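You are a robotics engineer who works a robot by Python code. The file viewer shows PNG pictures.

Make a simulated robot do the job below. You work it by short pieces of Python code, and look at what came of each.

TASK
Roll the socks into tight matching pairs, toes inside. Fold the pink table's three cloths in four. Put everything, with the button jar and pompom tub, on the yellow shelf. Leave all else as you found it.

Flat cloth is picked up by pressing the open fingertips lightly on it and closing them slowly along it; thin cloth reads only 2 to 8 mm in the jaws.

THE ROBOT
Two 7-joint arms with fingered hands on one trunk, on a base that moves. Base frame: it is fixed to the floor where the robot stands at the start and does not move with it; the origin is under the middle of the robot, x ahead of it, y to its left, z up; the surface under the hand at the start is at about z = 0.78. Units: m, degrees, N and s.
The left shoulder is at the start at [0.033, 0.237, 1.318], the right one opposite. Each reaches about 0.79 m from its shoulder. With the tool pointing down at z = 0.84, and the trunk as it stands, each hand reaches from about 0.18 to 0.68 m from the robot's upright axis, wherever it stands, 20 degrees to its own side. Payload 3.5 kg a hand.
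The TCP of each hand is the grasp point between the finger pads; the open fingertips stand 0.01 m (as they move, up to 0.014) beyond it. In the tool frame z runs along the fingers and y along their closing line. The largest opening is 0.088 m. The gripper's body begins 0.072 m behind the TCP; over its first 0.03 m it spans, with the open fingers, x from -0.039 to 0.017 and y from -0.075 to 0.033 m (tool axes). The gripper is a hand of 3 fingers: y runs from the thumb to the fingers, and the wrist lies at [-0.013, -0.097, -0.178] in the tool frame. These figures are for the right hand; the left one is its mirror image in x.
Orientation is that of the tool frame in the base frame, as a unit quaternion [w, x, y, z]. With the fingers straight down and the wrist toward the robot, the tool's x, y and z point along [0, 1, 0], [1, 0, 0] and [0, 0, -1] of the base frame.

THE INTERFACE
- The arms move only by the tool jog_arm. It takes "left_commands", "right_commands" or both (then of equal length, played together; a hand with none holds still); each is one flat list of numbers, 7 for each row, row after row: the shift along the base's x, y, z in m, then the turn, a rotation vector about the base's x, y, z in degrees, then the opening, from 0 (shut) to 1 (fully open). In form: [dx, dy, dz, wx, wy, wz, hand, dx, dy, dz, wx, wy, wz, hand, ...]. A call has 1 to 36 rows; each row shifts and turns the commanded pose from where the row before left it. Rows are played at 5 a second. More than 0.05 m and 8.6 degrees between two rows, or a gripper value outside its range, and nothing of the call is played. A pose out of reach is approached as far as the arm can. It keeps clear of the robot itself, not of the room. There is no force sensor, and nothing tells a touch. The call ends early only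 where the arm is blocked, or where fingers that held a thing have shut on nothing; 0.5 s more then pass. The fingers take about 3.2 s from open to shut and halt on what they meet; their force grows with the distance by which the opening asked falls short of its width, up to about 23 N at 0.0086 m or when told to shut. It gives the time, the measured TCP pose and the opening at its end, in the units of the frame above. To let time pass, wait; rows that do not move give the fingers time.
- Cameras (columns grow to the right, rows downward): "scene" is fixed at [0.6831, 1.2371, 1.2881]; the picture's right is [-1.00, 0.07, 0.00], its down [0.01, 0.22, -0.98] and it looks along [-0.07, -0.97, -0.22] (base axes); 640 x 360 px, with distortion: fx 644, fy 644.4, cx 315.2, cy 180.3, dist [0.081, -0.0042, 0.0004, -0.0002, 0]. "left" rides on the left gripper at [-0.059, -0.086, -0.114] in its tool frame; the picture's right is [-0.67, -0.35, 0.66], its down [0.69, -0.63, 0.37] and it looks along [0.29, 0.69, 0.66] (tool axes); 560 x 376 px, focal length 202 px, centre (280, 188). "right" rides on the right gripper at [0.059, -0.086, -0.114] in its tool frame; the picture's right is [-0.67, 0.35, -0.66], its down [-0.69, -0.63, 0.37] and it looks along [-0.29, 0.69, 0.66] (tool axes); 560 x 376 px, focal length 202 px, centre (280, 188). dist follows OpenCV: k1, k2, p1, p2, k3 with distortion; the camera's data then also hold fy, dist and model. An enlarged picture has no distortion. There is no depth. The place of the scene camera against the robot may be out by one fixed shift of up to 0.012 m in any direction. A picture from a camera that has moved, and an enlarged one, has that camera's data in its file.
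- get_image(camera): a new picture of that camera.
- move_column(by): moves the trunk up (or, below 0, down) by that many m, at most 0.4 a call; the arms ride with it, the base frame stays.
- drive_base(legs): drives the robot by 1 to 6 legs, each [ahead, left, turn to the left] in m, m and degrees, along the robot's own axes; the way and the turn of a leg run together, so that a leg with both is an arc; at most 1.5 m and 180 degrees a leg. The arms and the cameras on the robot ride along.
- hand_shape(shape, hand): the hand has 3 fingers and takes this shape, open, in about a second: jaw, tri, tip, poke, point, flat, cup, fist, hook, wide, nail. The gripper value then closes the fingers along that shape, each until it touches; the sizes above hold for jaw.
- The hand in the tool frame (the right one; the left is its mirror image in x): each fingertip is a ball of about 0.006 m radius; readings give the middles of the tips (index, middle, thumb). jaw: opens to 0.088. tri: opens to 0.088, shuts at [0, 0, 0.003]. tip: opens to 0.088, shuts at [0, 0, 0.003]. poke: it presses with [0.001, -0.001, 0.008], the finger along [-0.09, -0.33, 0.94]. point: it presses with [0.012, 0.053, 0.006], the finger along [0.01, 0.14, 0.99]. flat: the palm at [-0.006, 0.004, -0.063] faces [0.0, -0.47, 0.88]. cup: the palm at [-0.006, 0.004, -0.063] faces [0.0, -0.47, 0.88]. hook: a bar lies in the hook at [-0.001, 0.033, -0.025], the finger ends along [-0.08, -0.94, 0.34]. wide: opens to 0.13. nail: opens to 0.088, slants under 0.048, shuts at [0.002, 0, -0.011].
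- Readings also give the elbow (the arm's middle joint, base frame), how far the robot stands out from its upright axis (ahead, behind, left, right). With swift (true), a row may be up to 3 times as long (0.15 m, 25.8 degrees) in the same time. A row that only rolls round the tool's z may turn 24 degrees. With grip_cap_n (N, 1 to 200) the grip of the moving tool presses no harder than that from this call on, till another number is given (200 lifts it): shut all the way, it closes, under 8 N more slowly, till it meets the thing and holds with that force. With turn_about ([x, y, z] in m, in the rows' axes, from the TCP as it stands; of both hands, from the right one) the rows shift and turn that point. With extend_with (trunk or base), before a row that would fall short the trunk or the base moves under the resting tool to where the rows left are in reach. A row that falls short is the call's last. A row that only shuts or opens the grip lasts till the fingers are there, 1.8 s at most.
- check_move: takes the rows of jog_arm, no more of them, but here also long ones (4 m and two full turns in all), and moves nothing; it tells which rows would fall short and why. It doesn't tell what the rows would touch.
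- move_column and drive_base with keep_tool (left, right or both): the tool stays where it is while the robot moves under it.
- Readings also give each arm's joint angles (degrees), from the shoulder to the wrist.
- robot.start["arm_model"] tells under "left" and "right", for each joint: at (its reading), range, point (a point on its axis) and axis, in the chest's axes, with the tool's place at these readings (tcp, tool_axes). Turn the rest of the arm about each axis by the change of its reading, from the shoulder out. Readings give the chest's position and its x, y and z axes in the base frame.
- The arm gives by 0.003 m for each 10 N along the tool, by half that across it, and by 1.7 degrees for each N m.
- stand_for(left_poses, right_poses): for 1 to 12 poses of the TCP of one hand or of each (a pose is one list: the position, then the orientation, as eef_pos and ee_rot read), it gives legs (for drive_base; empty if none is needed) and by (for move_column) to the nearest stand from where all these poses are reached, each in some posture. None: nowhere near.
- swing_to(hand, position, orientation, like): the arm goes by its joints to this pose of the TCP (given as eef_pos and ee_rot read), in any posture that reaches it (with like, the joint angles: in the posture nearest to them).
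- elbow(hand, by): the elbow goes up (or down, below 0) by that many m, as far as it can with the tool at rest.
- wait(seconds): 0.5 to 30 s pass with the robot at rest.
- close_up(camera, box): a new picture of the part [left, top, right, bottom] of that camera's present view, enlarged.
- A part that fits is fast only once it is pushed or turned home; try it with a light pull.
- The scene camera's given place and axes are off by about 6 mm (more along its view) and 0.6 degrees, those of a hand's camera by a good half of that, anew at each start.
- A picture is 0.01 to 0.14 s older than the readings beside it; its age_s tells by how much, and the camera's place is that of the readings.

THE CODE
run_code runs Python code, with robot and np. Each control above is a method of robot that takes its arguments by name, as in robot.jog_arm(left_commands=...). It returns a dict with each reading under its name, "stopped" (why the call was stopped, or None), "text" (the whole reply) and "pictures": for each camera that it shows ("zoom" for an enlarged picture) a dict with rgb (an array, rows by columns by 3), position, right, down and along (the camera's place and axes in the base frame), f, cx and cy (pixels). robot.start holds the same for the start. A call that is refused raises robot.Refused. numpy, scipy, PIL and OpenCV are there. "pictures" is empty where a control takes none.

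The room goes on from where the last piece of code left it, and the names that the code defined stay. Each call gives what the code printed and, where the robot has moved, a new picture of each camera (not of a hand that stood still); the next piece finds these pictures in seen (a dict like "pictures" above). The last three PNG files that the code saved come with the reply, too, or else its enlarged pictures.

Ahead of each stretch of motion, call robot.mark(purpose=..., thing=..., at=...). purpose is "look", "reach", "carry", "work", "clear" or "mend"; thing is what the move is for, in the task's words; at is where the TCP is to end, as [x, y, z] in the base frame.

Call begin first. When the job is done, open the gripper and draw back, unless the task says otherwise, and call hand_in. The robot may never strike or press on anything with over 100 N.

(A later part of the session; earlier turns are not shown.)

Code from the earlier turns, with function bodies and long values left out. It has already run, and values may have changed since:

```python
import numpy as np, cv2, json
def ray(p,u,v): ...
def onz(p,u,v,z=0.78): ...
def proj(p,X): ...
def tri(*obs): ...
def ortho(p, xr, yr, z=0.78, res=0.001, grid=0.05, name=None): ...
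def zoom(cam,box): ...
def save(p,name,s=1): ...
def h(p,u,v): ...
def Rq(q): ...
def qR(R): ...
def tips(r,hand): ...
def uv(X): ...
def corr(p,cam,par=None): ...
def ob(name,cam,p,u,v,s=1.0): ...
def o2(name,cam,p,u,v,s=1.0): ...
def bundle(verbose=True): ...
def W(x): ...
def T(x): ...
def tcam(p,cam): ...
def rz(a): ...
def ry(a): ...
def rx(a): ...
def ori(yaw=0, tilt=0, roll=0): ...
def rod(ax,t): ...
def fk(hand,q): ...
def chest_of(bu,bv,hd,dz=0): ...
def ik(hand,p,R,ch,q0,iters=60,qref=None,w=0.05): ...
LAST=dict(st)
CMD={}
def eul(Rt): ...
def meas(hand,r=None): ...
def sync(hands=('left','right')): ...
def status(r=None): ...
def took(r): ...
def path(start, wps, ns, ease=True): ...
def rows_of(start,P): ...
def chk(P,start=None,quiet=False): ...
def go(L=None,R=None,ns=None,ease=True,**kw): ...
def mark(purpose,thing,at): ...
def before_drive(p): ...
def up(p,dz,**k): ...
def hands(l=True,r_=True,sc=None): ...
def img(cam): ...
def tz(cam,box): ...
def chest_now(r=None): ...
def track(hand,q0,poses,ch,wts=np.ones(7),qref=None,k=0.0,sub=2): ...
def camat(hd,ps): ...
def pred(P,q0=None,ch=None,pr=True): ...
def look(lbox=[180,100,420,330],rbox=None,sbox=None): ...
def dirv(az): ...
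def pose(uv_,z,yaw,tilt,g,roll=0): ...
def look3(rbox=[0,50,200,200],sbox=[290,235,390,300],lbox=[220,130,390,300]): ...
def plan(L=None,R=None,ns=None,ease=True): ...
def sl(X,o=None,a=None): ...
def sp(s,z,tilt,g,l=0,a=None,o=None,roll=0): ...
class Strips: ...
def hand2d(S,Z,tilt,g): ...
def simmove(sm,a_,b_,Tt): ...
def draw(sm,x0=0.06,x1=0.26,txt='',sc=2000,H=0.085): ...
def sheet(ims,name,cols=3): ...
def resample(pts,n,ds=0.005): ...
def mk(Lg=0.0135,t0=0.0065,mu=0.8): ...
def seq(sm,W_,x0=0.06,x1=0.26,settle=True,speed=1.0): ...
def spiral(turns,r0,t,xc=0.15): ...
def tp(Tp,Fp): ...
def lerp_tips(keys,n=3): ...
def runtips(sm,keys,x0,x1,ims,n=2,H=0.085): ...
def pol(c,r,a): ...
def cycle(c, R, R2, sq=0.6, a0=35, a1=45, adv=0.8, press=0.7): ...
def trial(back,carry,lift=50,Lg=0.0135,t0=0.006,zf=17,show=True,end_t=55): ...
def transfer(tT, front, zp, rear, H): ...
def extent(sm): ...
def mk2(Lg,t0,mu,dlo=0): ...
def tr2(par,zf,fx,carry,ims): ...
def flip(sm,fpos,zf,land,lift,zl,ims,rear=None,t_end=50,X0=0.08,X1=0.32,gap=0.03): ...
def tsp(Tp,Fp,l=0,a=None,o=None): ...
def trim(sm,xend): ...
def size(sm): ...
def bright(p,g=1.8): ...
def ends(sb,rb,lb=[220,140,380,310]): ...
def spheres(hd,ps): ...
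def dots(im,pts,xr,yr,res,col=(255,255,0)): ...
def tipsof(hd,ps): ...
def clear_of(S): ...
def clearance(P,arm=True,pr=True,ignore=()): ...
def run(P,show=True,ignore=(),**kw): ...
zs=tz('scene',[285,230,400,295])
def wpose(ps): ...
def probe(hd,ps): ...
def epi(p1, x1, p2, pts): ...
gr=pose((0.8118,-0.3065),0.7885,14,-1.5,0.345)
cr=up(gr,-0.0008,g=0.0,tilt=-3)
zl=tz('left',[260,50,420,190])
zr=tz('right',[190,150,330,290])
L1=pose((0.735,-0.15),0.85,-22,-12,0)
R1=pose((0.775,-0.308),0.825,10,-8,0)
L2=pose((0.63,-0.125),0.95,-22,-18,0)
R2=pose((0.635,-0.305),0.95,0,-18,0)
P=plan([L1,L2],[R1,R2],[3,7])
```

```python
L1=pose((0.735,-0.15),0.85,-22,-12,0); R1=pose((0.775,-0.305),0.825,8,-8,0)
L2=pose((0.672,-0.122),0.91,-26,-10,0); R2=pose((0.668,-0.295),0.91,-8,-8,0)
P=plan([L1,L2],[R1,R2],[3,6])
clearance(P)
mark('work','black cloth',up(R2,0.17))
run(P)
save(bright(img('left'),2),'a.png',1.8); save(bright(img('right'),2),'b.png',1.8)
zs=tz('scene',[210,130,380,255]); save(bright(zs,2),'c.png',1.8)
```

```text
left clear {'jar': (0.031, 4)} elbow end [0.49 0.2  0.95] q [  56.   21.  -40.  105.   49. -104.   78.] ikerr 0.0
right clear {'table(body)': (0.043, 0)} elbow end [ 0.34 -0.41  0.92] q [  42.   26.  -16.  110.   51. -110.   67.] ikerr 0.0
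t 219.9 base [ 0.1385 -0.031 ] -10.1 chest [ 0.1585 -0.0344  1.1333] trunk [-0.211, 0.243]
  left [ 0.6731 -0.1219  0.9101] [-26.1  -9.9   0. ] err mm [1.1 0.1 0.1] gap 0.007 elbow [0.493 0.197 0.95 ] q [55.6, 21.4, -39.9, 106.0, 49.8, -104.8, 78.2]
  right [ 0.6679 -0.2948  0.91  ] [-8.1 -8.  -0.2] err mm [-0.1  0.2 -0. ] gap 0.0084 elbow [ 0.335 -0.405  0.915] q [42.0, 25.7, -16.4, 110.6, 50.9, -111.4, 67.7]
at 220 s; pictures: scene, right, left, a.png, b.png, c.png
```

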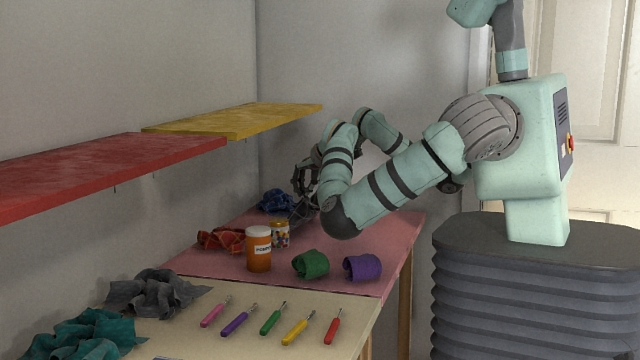

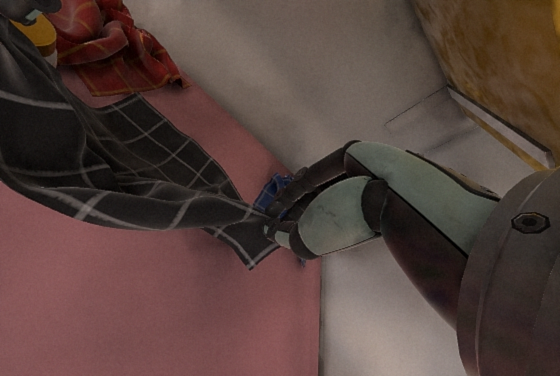

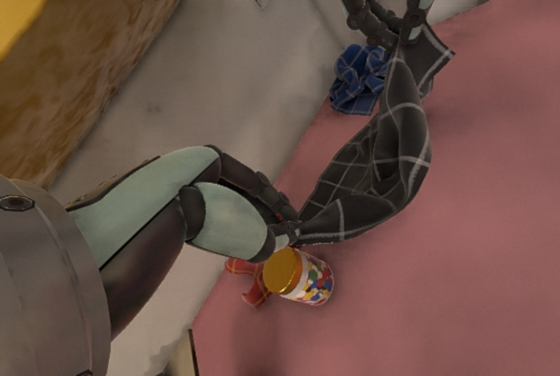

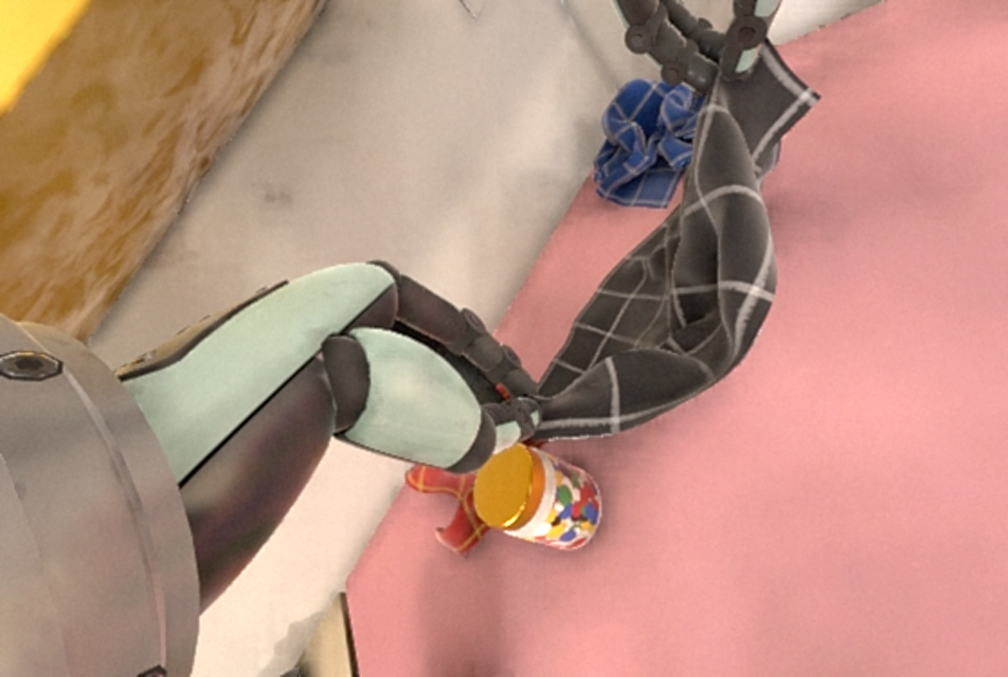

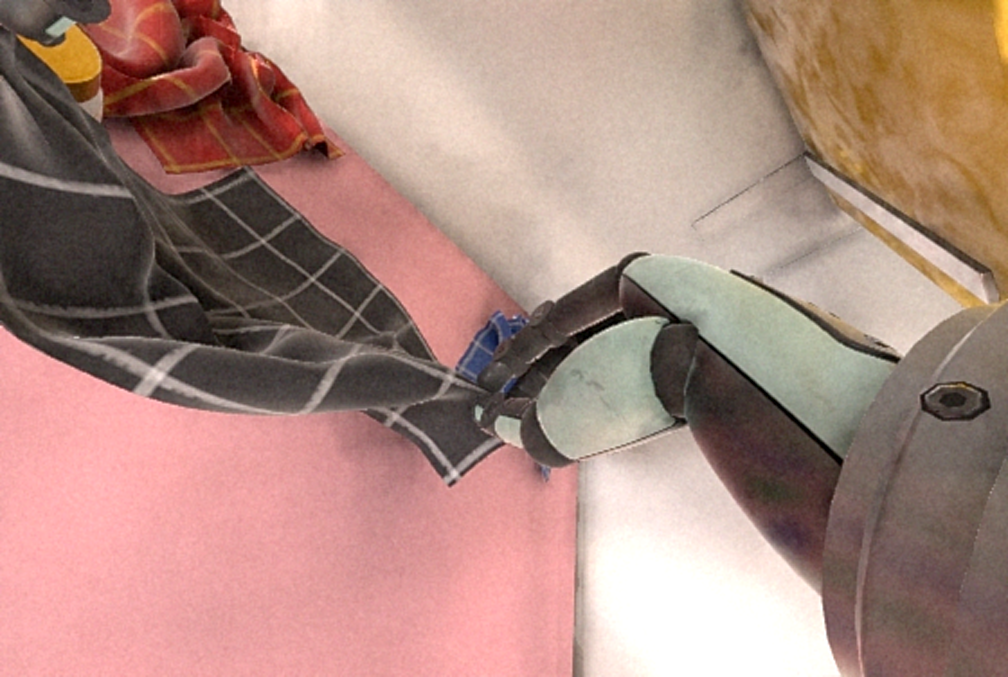

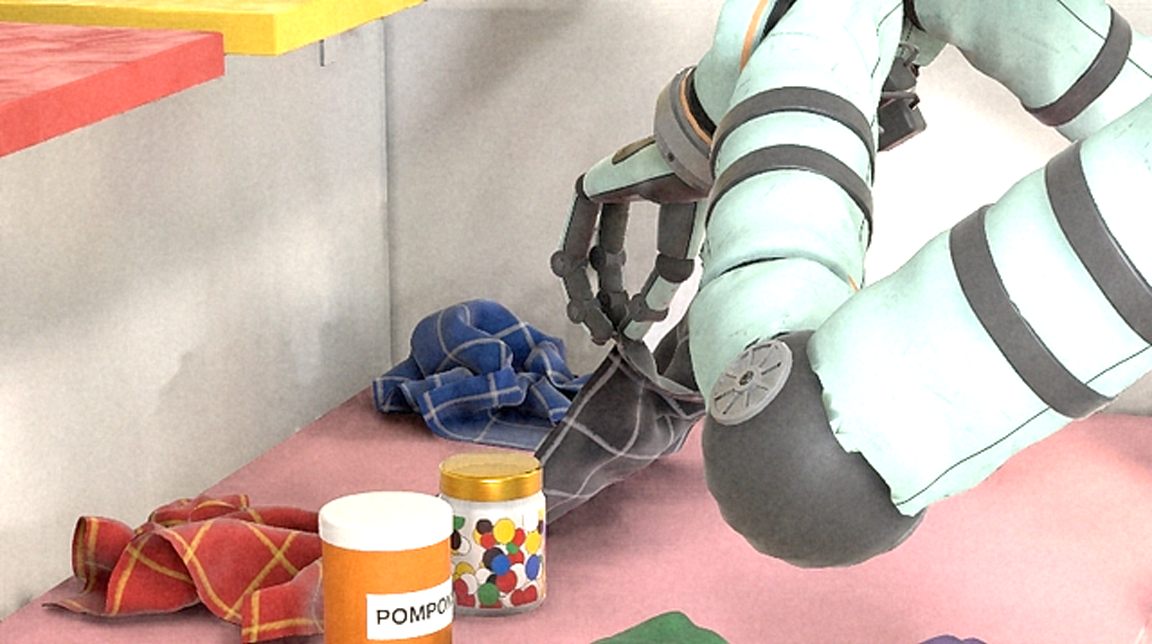

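```python
pR=img('right'); pL=img('left')
im=ortho(pR,(0.62,0.95),(-0.40,-0.05),z=0.783,res=0.0005,grid=0.05); save(bright(im,2.4),'a.png',1.3)
def shifted(du,dv,dh=0):
    cp,C=chest_now(); b=LAST['robot x, y, heading']; B=np.append(T([b[0],b[1],0])[:2],0)
    return B+rz(dh)@(cp-B)+[du,dv,0], rz(dh)@C
def sim(Lw,Rw,ns,du=0,dv=0,dh=0,L0=None,R0_=None):
    ch=shifted(du,dv,dh)
    for hd,w,s0 in (('left',Lw,L0),('right',Rw,R0_)):
        if w is None: continue
        s=CMD[hd].copy(); 
        b=LAST['robot x, y, heading']; B=np.append(T([b[0],b[1],0])[:2],0)
        s[:3]=B+rz(dh)@(s[:3]-B)+[du,dv,0]; s[3]+=dh
        Pp=path(s,w,ns); o=track(hd,LAST[hd+'_joint angles'],Pp,ch)
        for i in np.cumsum(ns)-1: print(hd,np.round(Pp[i][:6],3),'q',o[i][0].round(),'err',round(o[i][1],3),'elbow',o[i][2][3].round(3))
sim([pose((0.53,-0.127),0.87,-26,-8,0),pose((0.62,-0.127),0.89,-26,10,0),pose((0.70,-0.127),0.815,-26,18,0)],
    [pose((0.53,-0.335),0.87,-8,-6,0),pose((0.62,-0.335),0.89,-8,8,0),pose((0.68,-0.335),0.815,-8,12,0)],[4,4,4],du=-0.10,dv=0.0)
```

```text
left [  0.53   -0.127   0.87  -26.     -8.      0.   ] q [  50.   19.  -45.  109.   45. -107.   82.] err 0.0 elbow [0.372 0.197 0.924]
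left [  0.62   -0.127   0.89  -26.     10.      0.   ] q [  68.   15.  -35.   76.   67. -108.   68.] err 0.0 elbow [0.421 0.144 0.996]
left [  0.7    -0.127   0.815 -26.     18.      0.   ] q [ 82.   5. -37.  25.  63. -79.  37.] err 0.012 elbow [0.411 0.03  1.09 ]
right [ 0.53  -0.335  0.87  -8.    -6.     0.   ] q [  32.   31.  -14.  115.   52. -104.   63.] err 0.0 elbow [ 0.183 -0.434  0.9  ]
right [ 0.62  -0.335  0.89  -8.     8.     0.   ] q [  55.   27.  -15.   81.   63. -111.   59.] err 0.0 elbow [ 0.291 -0.4    0.967]
right [ 0.68  -0.335  0.815 -8.    12.     0.   ] q [ 67.  20. -20.  44.  53. -84.  40.] err 0.0 elbow [ 0.334 -0.356  1.006]
at 220 s; pictures: a.png
```

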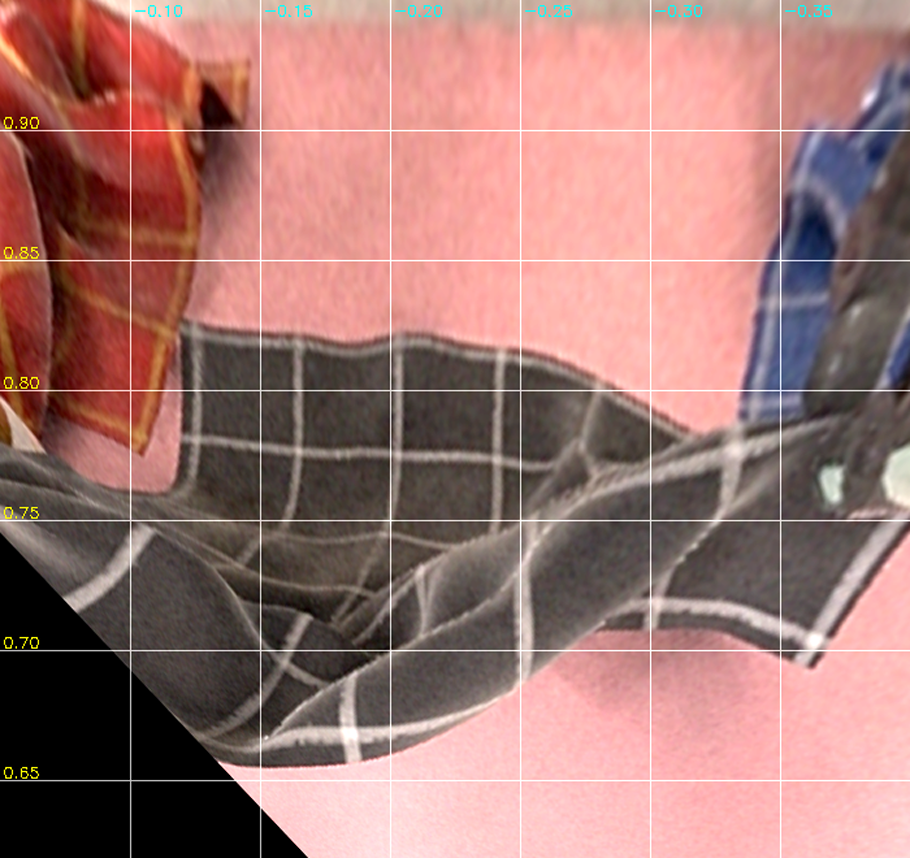

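```python
def drive(du,dv,dh=0,**kw):
    # move the base by (du,dv) in the table frame and turn by dh
    b=LAST['robot x, y, heading']; hd=b[2]+20.3; d=rz(-hd)[:2,:2]@np.array([du,dv]); th=np.radians(dh)
    if abs(th)>1e-6:
        M=np.array([[np.sin(th),-(1-np.cos(th))],[1-np.cos(th),np.sin(th)]])/th; d=np.linalg.solve(M,d)
    r=took(robot.drive_base(legs=[[float(d[0]),float(d[1]),float(dh)]],**kw)); sync(); 
    if r['stopped']: print(r['text'])
    return r
mark('work','black cloth',[0.535,-0.333,0.87])
drive(-0.085,0.0)
L1=pose((0.54,-0.126),0.872,-26,-8,0); R1=pose((0.535,-0.332),0.872,-13,-4,0)
P=plan([L1],[R1],[6])
clearance(P)
run(P)
save(bright(img('left'),2),'a.png',1.8); save(bright(img('right'),2),'b.png',1.8)
zs=tz('scene',[240,150,400,270]); save(bright(zs,2),'c.png',1.8)
```

```text
left clear {} elbow end [0.39 0.2  0.92] q [  50.   19.  -45.  110.   46. -108.   83.] ikerr 0.0
right clear {'wallR': (0.038, 3)} elbow end [ 0.2  -0.42  0.89] q [  32.   29.  -13.  116.   52. -113.   70.] ikerr 0.0
t 223.5 base [ 0.0529 -0.0276] -9.9 chest [ 0.0742 -0.0345  1.1334] trunk [-0.211, 0.244]
  left [ 0.5395 -0.1267  0.8725] [-26.1  -8.2  -0.1] err mm [-0.5 -0.7  0.5] gap 0.007 elbow [0.383 0.197 0.92 ] q [49.3, 19.0, -44.3, 111.4, 45.6, -108.6, 83.2]
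  right [ 0.5344 -0.3318  0.8726] [-12.9  -4.   -0.1] err mm [-0.6  0.2  0.6] gap 0.0084 elbow [ 0.202 -0.421  0.893] q [32.1, 28.3, -13.1, 117.0, 52.4, -114.3, 70.5]
at 224 s; pictures: scene, right, left, a.png, b.png, c.png
```

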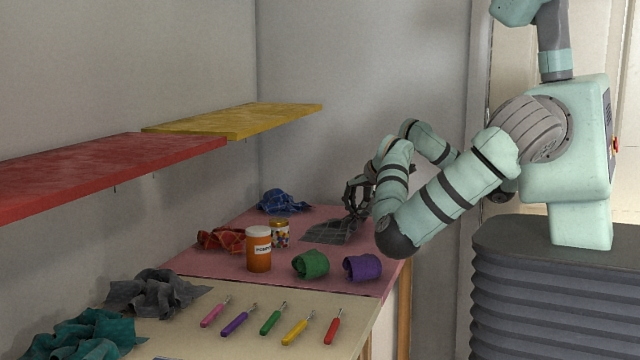

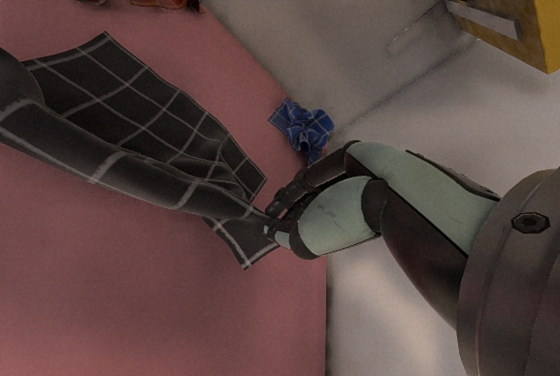

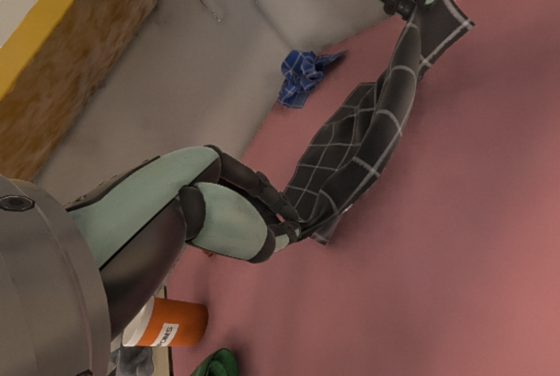

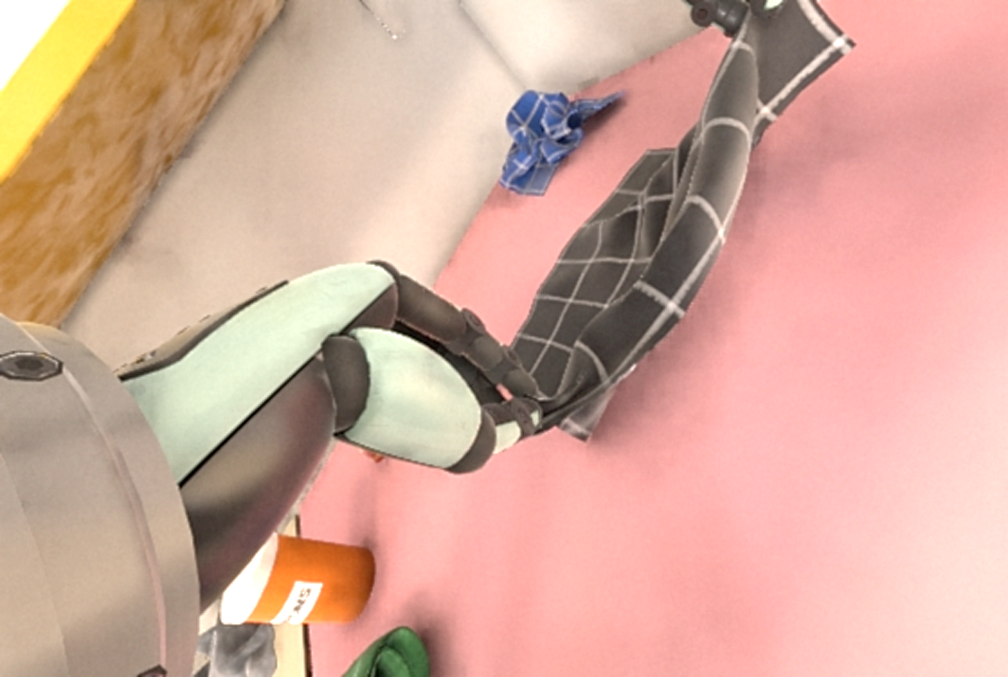

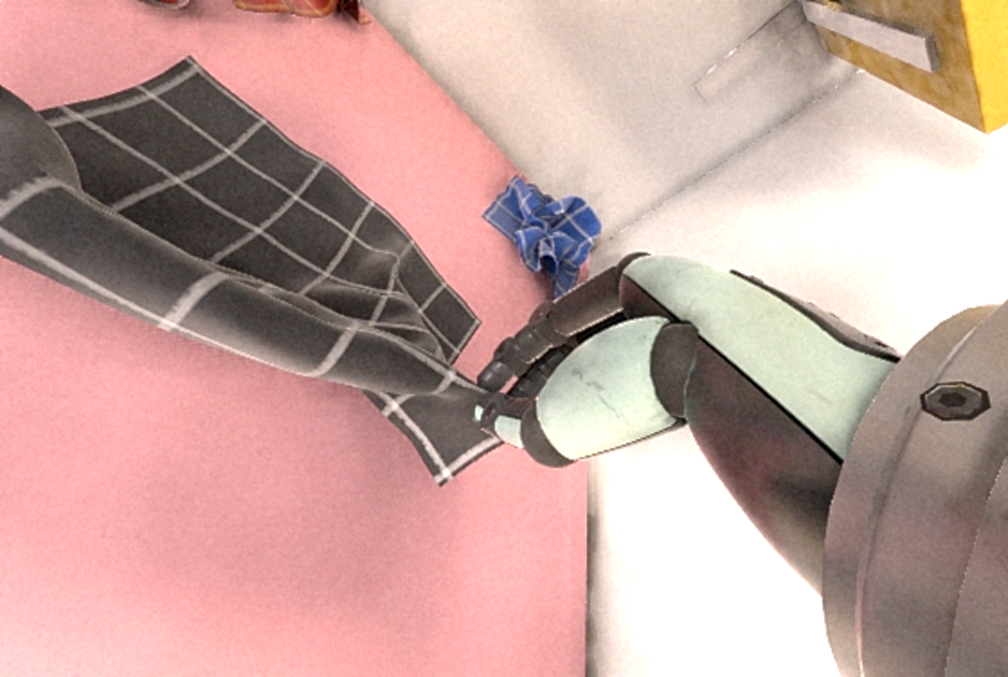

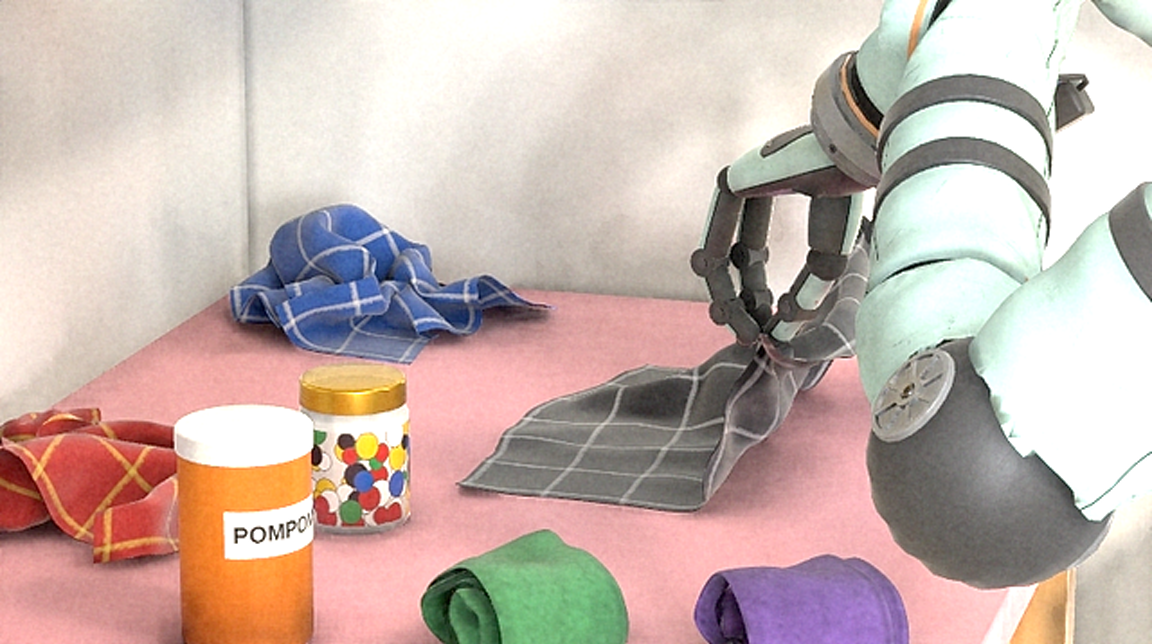

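```python
pR=img('right'); pL=img('left')
im=ortho(pR,(0.50,0.85),(-0.42,-0.05),z=0.783,res=0.0005,grid=0.05); save(bright(im,2.2),'a.png',1.3)
im=ortho(pL,(0.50,0.85),(-0.42,-0.05),z=0.783,res=0.0005,grid=0.05); save(bright(im,2.2),'b.png',1.3)
k=1.8
print('blue A',onz(pR,483/k,216/k,0.783),onz(pL,543/k,195/k,0.783))
print('far L',onz(pR,190/k,56/k,0.783),onz(zs,458/k,485/k,0.783))
print('far R',onz(pR,481/k,321/k,0.783),onz(pL,646/k,149/k,0.783))
print('held R corner',tri((pR,441/k,486/k),(pL,856/k,45/k)))
```

```text
blue A [ 0.7911 -0.3362  0.783 ] [ 0.7865 -0.3348  0.783 ]
far L [ 0.6994 -0.1239  0.783 ] [ 0.6954 -0.1356  0.783 ]
far R [ 0.6638 -0.3662  0.783 ] [ 0.6639 -0.3666  0.783 ]
held R corner (array([ 0.5121, -0.3426,  0.8287]), [0.0004, 0.0004])
at 224 s; pictures: a.png, b.png
```

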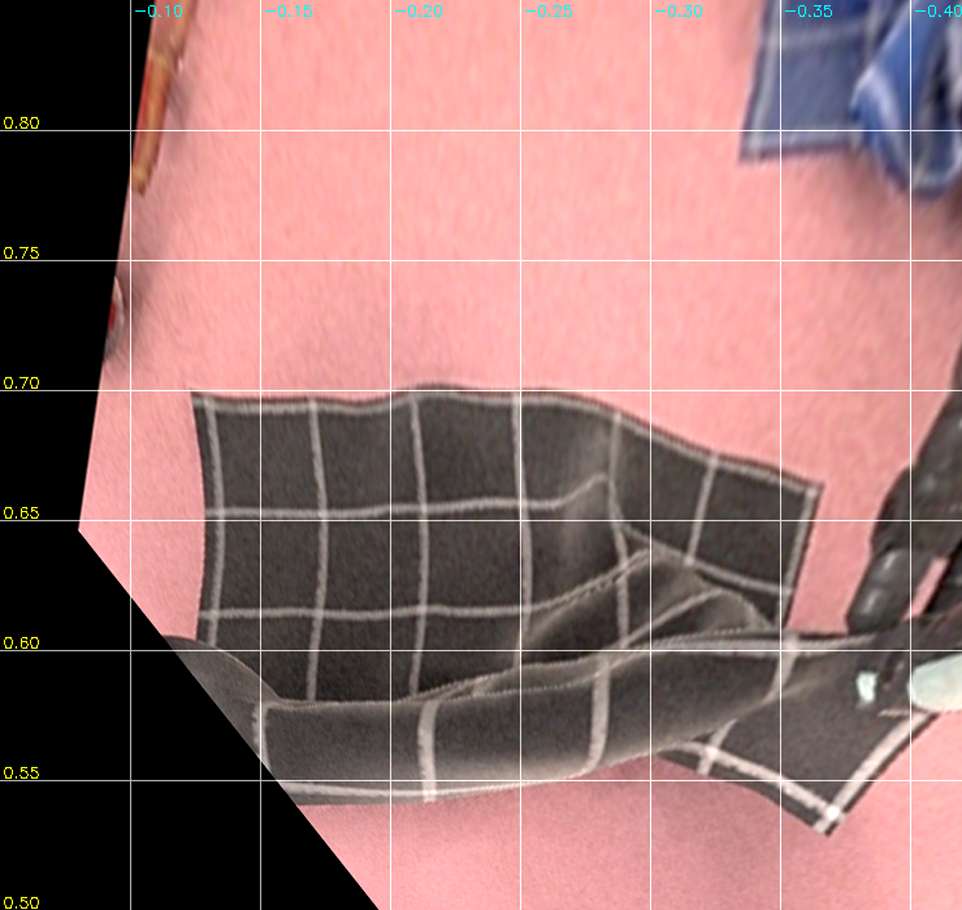

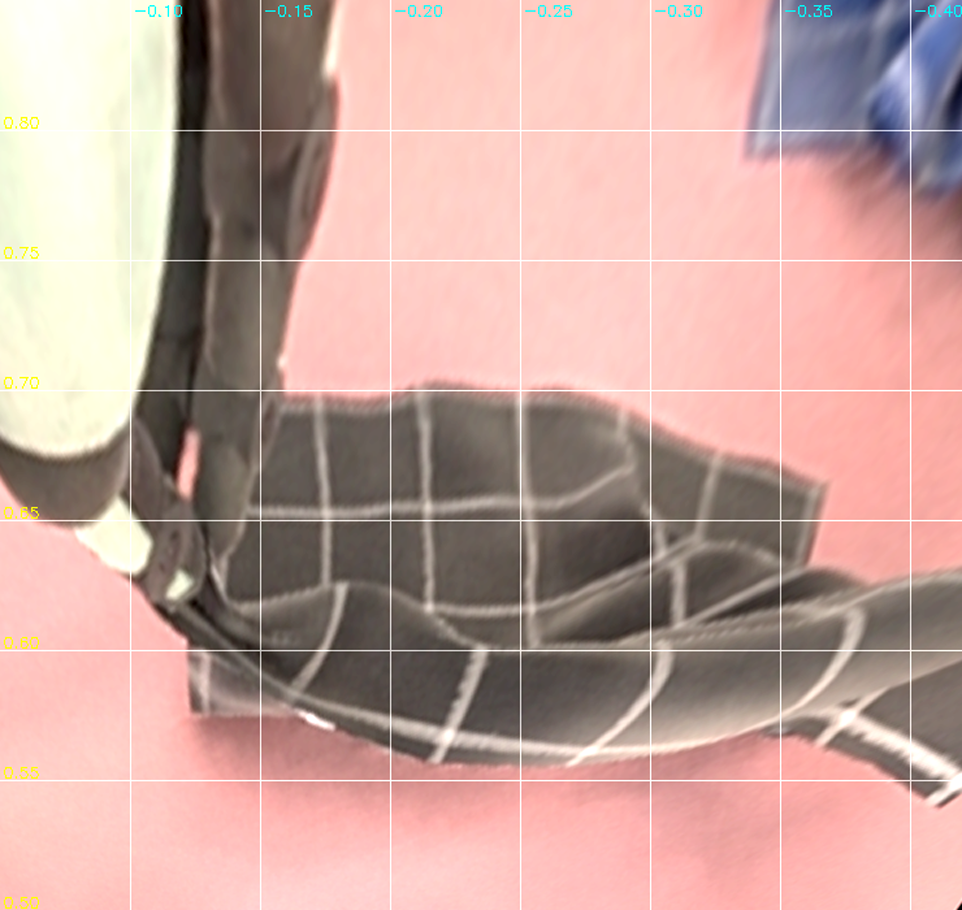

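```python
L1=pose((0.50,-0.128),0.848,-26,18,0); R1=pose((0.505,-0.335),0.85,-10,26,0)
L2=pose((0.488,-0.129),0.812,-26,26,0); R2=pose((0.499,-0.337),0.812,-8,30,0)
P=plan([L1,L2],[R1,R2],[4,3])
clearance(P)
mark('work','black cloth',R2)
run(P)
save(bright(img('left'),2),'a.png',1.8); save(bright(img('right'),2),'b.png',1.8)
zs=tz('scene',[280,180,420,280]); save(bright(zs,2),'c.png',1.8)
```

```text
left clear {} elbow end [0.38 0.14 0.92] q [  52.    7.  -39.   90.   77. -134.   91.] ikerr 0.0
right clear {'wallR': (0.04, 0)} elbow end [ 0.24 -0.4   0.9 ] q [  39.   24.   -9.   94.   85. -145.   78.] ikerr 0.0
t 225.8 base [ 0.0529 -0.0276] -9.9 chest [ 0.0745 -0.0348  1.1334] trunk [-0.211, 0.244]
  left [ 0.4875 -0.129   0.8119] [-26.1  25.7  -0.1] err mm [-0.5  0.  -0.1] gap 0.0067 elbow [0.399 0.153 0.941] q [56.5, 13.0, -46.0, 91.8, 81.9, -127.4, 93.7]
  right [ 0.4985 -0.3372  0.812 ] [-7.9 30.2 -0. ] err mm [-0.5 -0.2  0. ] gap 0.0084 elbow [ 0.24  -0.428  0.922] q [40.7, 30.7, -16.6, 95.1, 89.4, -137.7, 79.9]
at 226 s; pictures: scene, right, left, a.png, b.png, c.png
```

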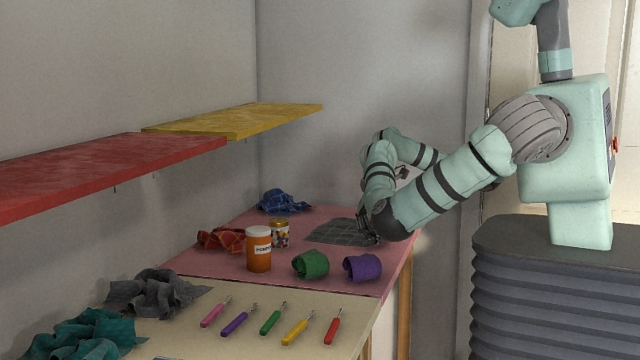

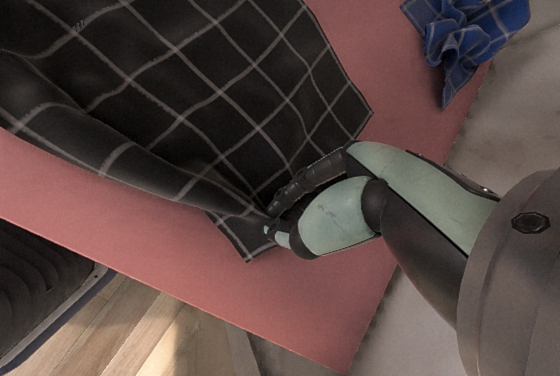

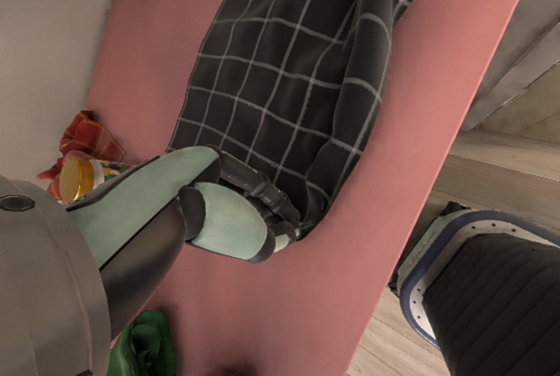

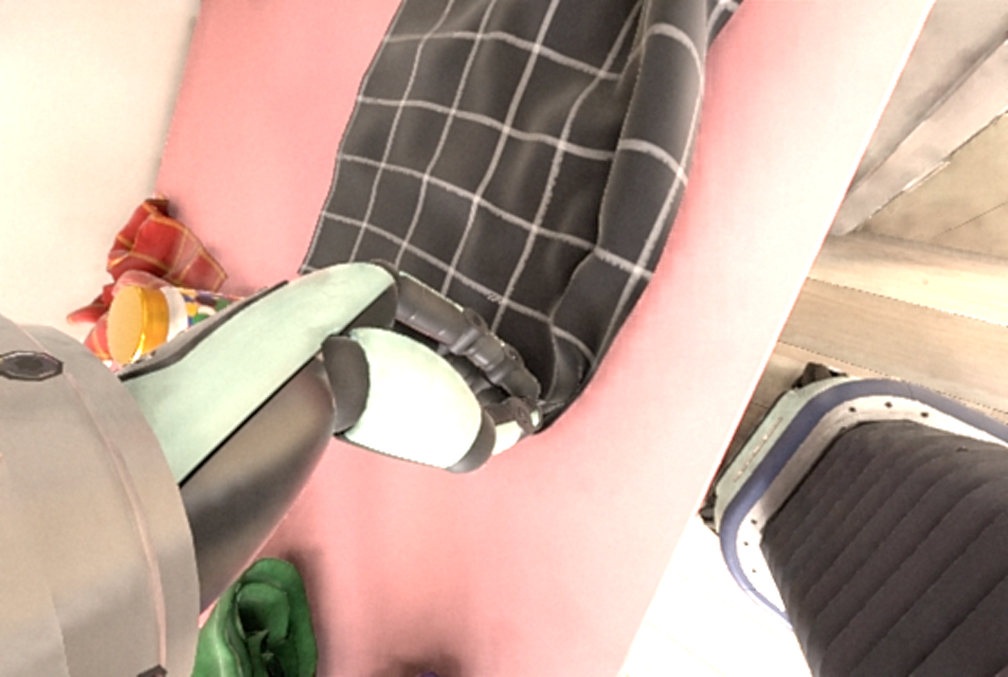

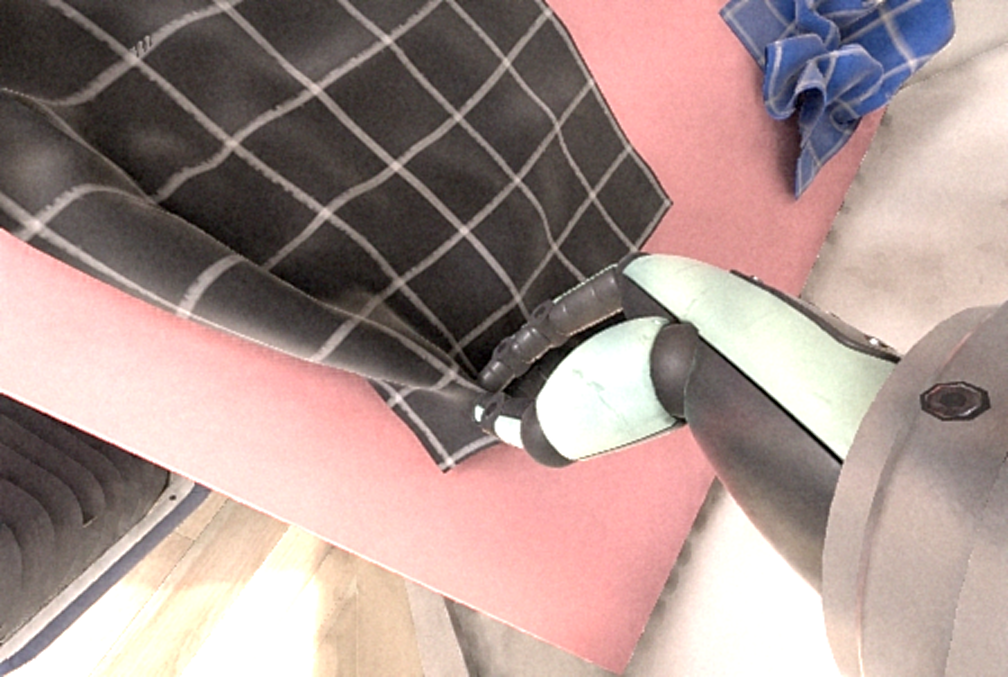

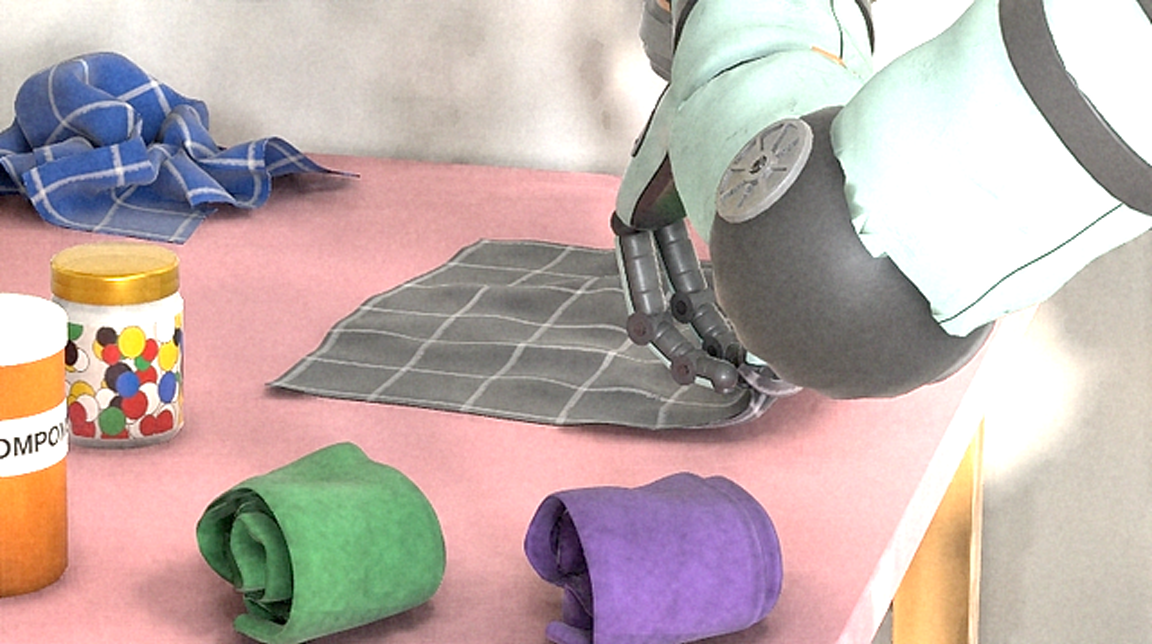

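```python
L1=pose((0.476,-0.124),0.818,-26,16,0.42); R1=pose((0.487,-0.336),0.818,-8,18,0.42)
L2=pose((0.49,-0.125),0.865,-24,4,0.42); R2=pose((0.50,-0.338),0.865,-9,4,0.42)
L3=pose((0.56,-0.135),0.88,-20,0,0.42); R3=pose((0.55,-0.345),0.88,-10,0,0.42)
P=plan([L1,L2,L3],[R1,R2,R3],[6,3,3])
clearance(P)
mark('clear','black cloth',R3)
run(P)
pR=img('right'); pL=img('left')
save(bright(pL,2),'a.png',1.8); save(bright(pR,2),'b.png',1.8)
zs=tz('scene',[280,180,420,280]); save(bright(zs,2),'c.png',1.8)
```

```text
left clear {} elbow end [0.42 0.17 0.96] q [  59.   18.  -45.  101.   59. -115.   93.] ikerr 0.0
right clear {'wallR': (0.022, 11)} elbow end [ 0.22 -0.43  0.91] q [  37.   31.  -12.  110.   60. -114.   67.] ikerr 0.0
t 228.7 base [ 0.0529 -0.0276] -9.9 chest [ 0.0748 -0.0347  1.1331] trunk [-0.211, 0.244]
  left [ 0.5604 -0.1351  0.8806] [-19.9  -0.    0.1] err mm [ 0.4 -0.1  0.6] gap 0.0359 elbow [0.414 0.173 0.957] q [58.9, 18.0, -44.9, 101.4, 59.2, -116.5, 93.2]
  right [ 0.5499 -0.3449  0.8799] [-10.2   0.   -0.3] err mm [-0.1  0.1 -0.1] gap 0.0365 elbow [ 0.222 -0.433  0.913] q [36.9, 31.1, -12.1, 111.1, 60.7, -115.3, 68.1]
at 229 s; pictures: scene, right, left, a.png, b.png, c.png
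```

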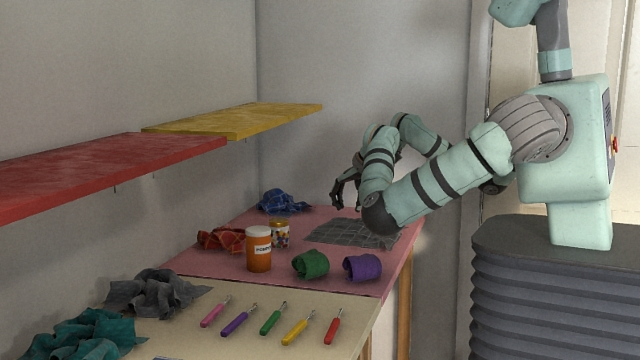

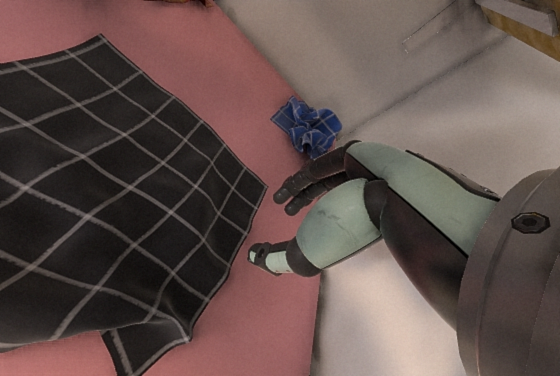

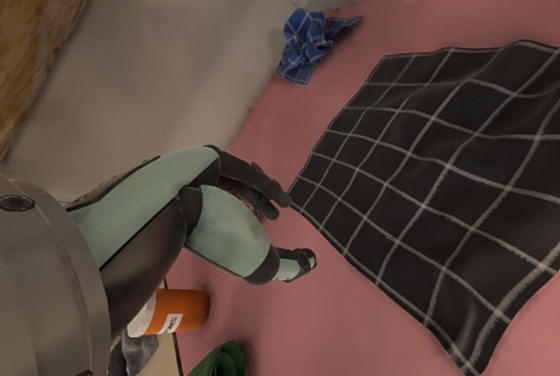

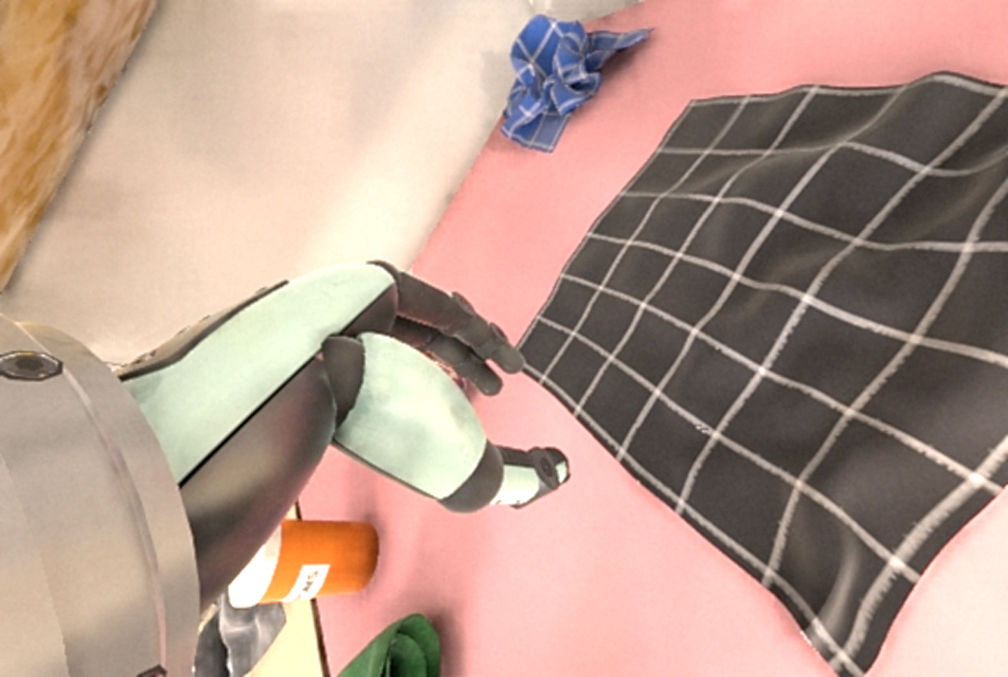

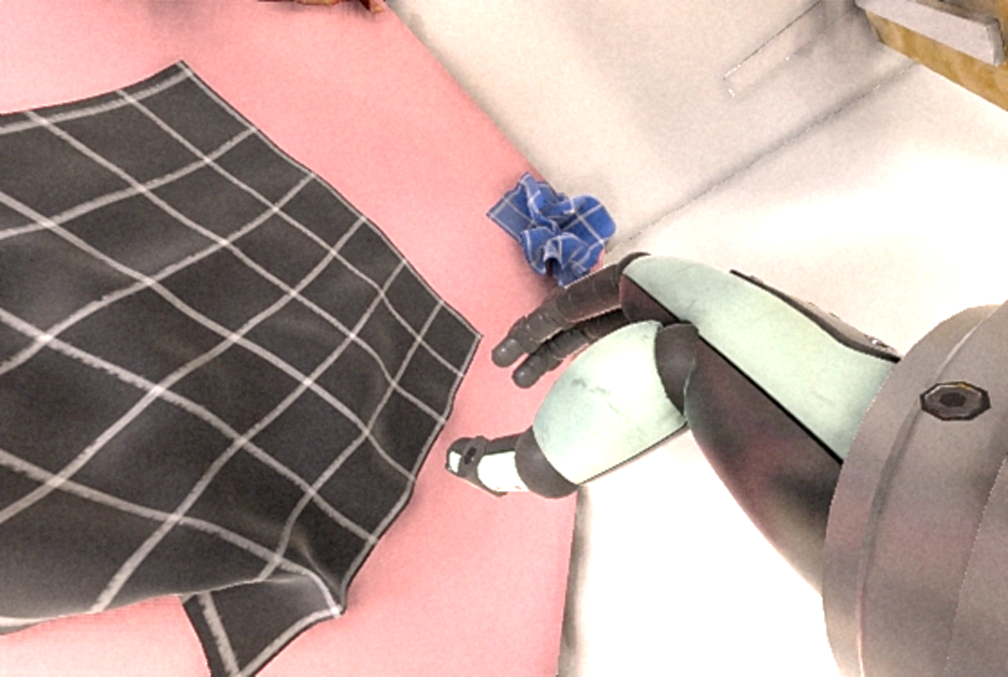

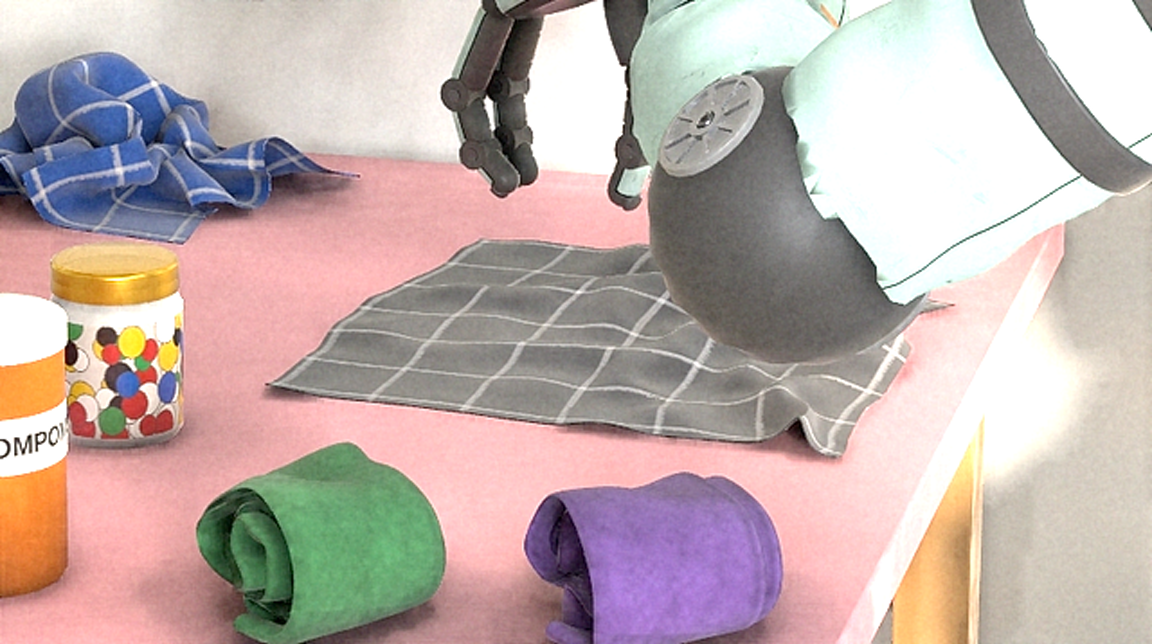

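```python
im=ortho(pR,(0.40,0.73),(-0.42,-0.08),z=0.784,res=0.0004,grid=0.05); save(bright(im,2.2),'a.png',1.1)
im=ortho(pL,(0.40,0.73),(-0.42,-0.08),z=0.784,res=0.0004,grid=0.05); save(bright(im,2.2),'b.png',1.1)
zr=tz('right',[60,256,240,376]); save(bright(zr,2.6),'c.png',1.8)
k=1.8
print('near R (scene)',onz(zs,955/k,306/k,0.784),'near L',onz(zs,838/k,457/k,0.784))
```

```text
near R (scene) [ 0.4365 -0.3278  0.784 ] near L [ 0.4502 -0.1134  0.784 ]
at 229 s; pictures: a.png, b.png, c.png
```

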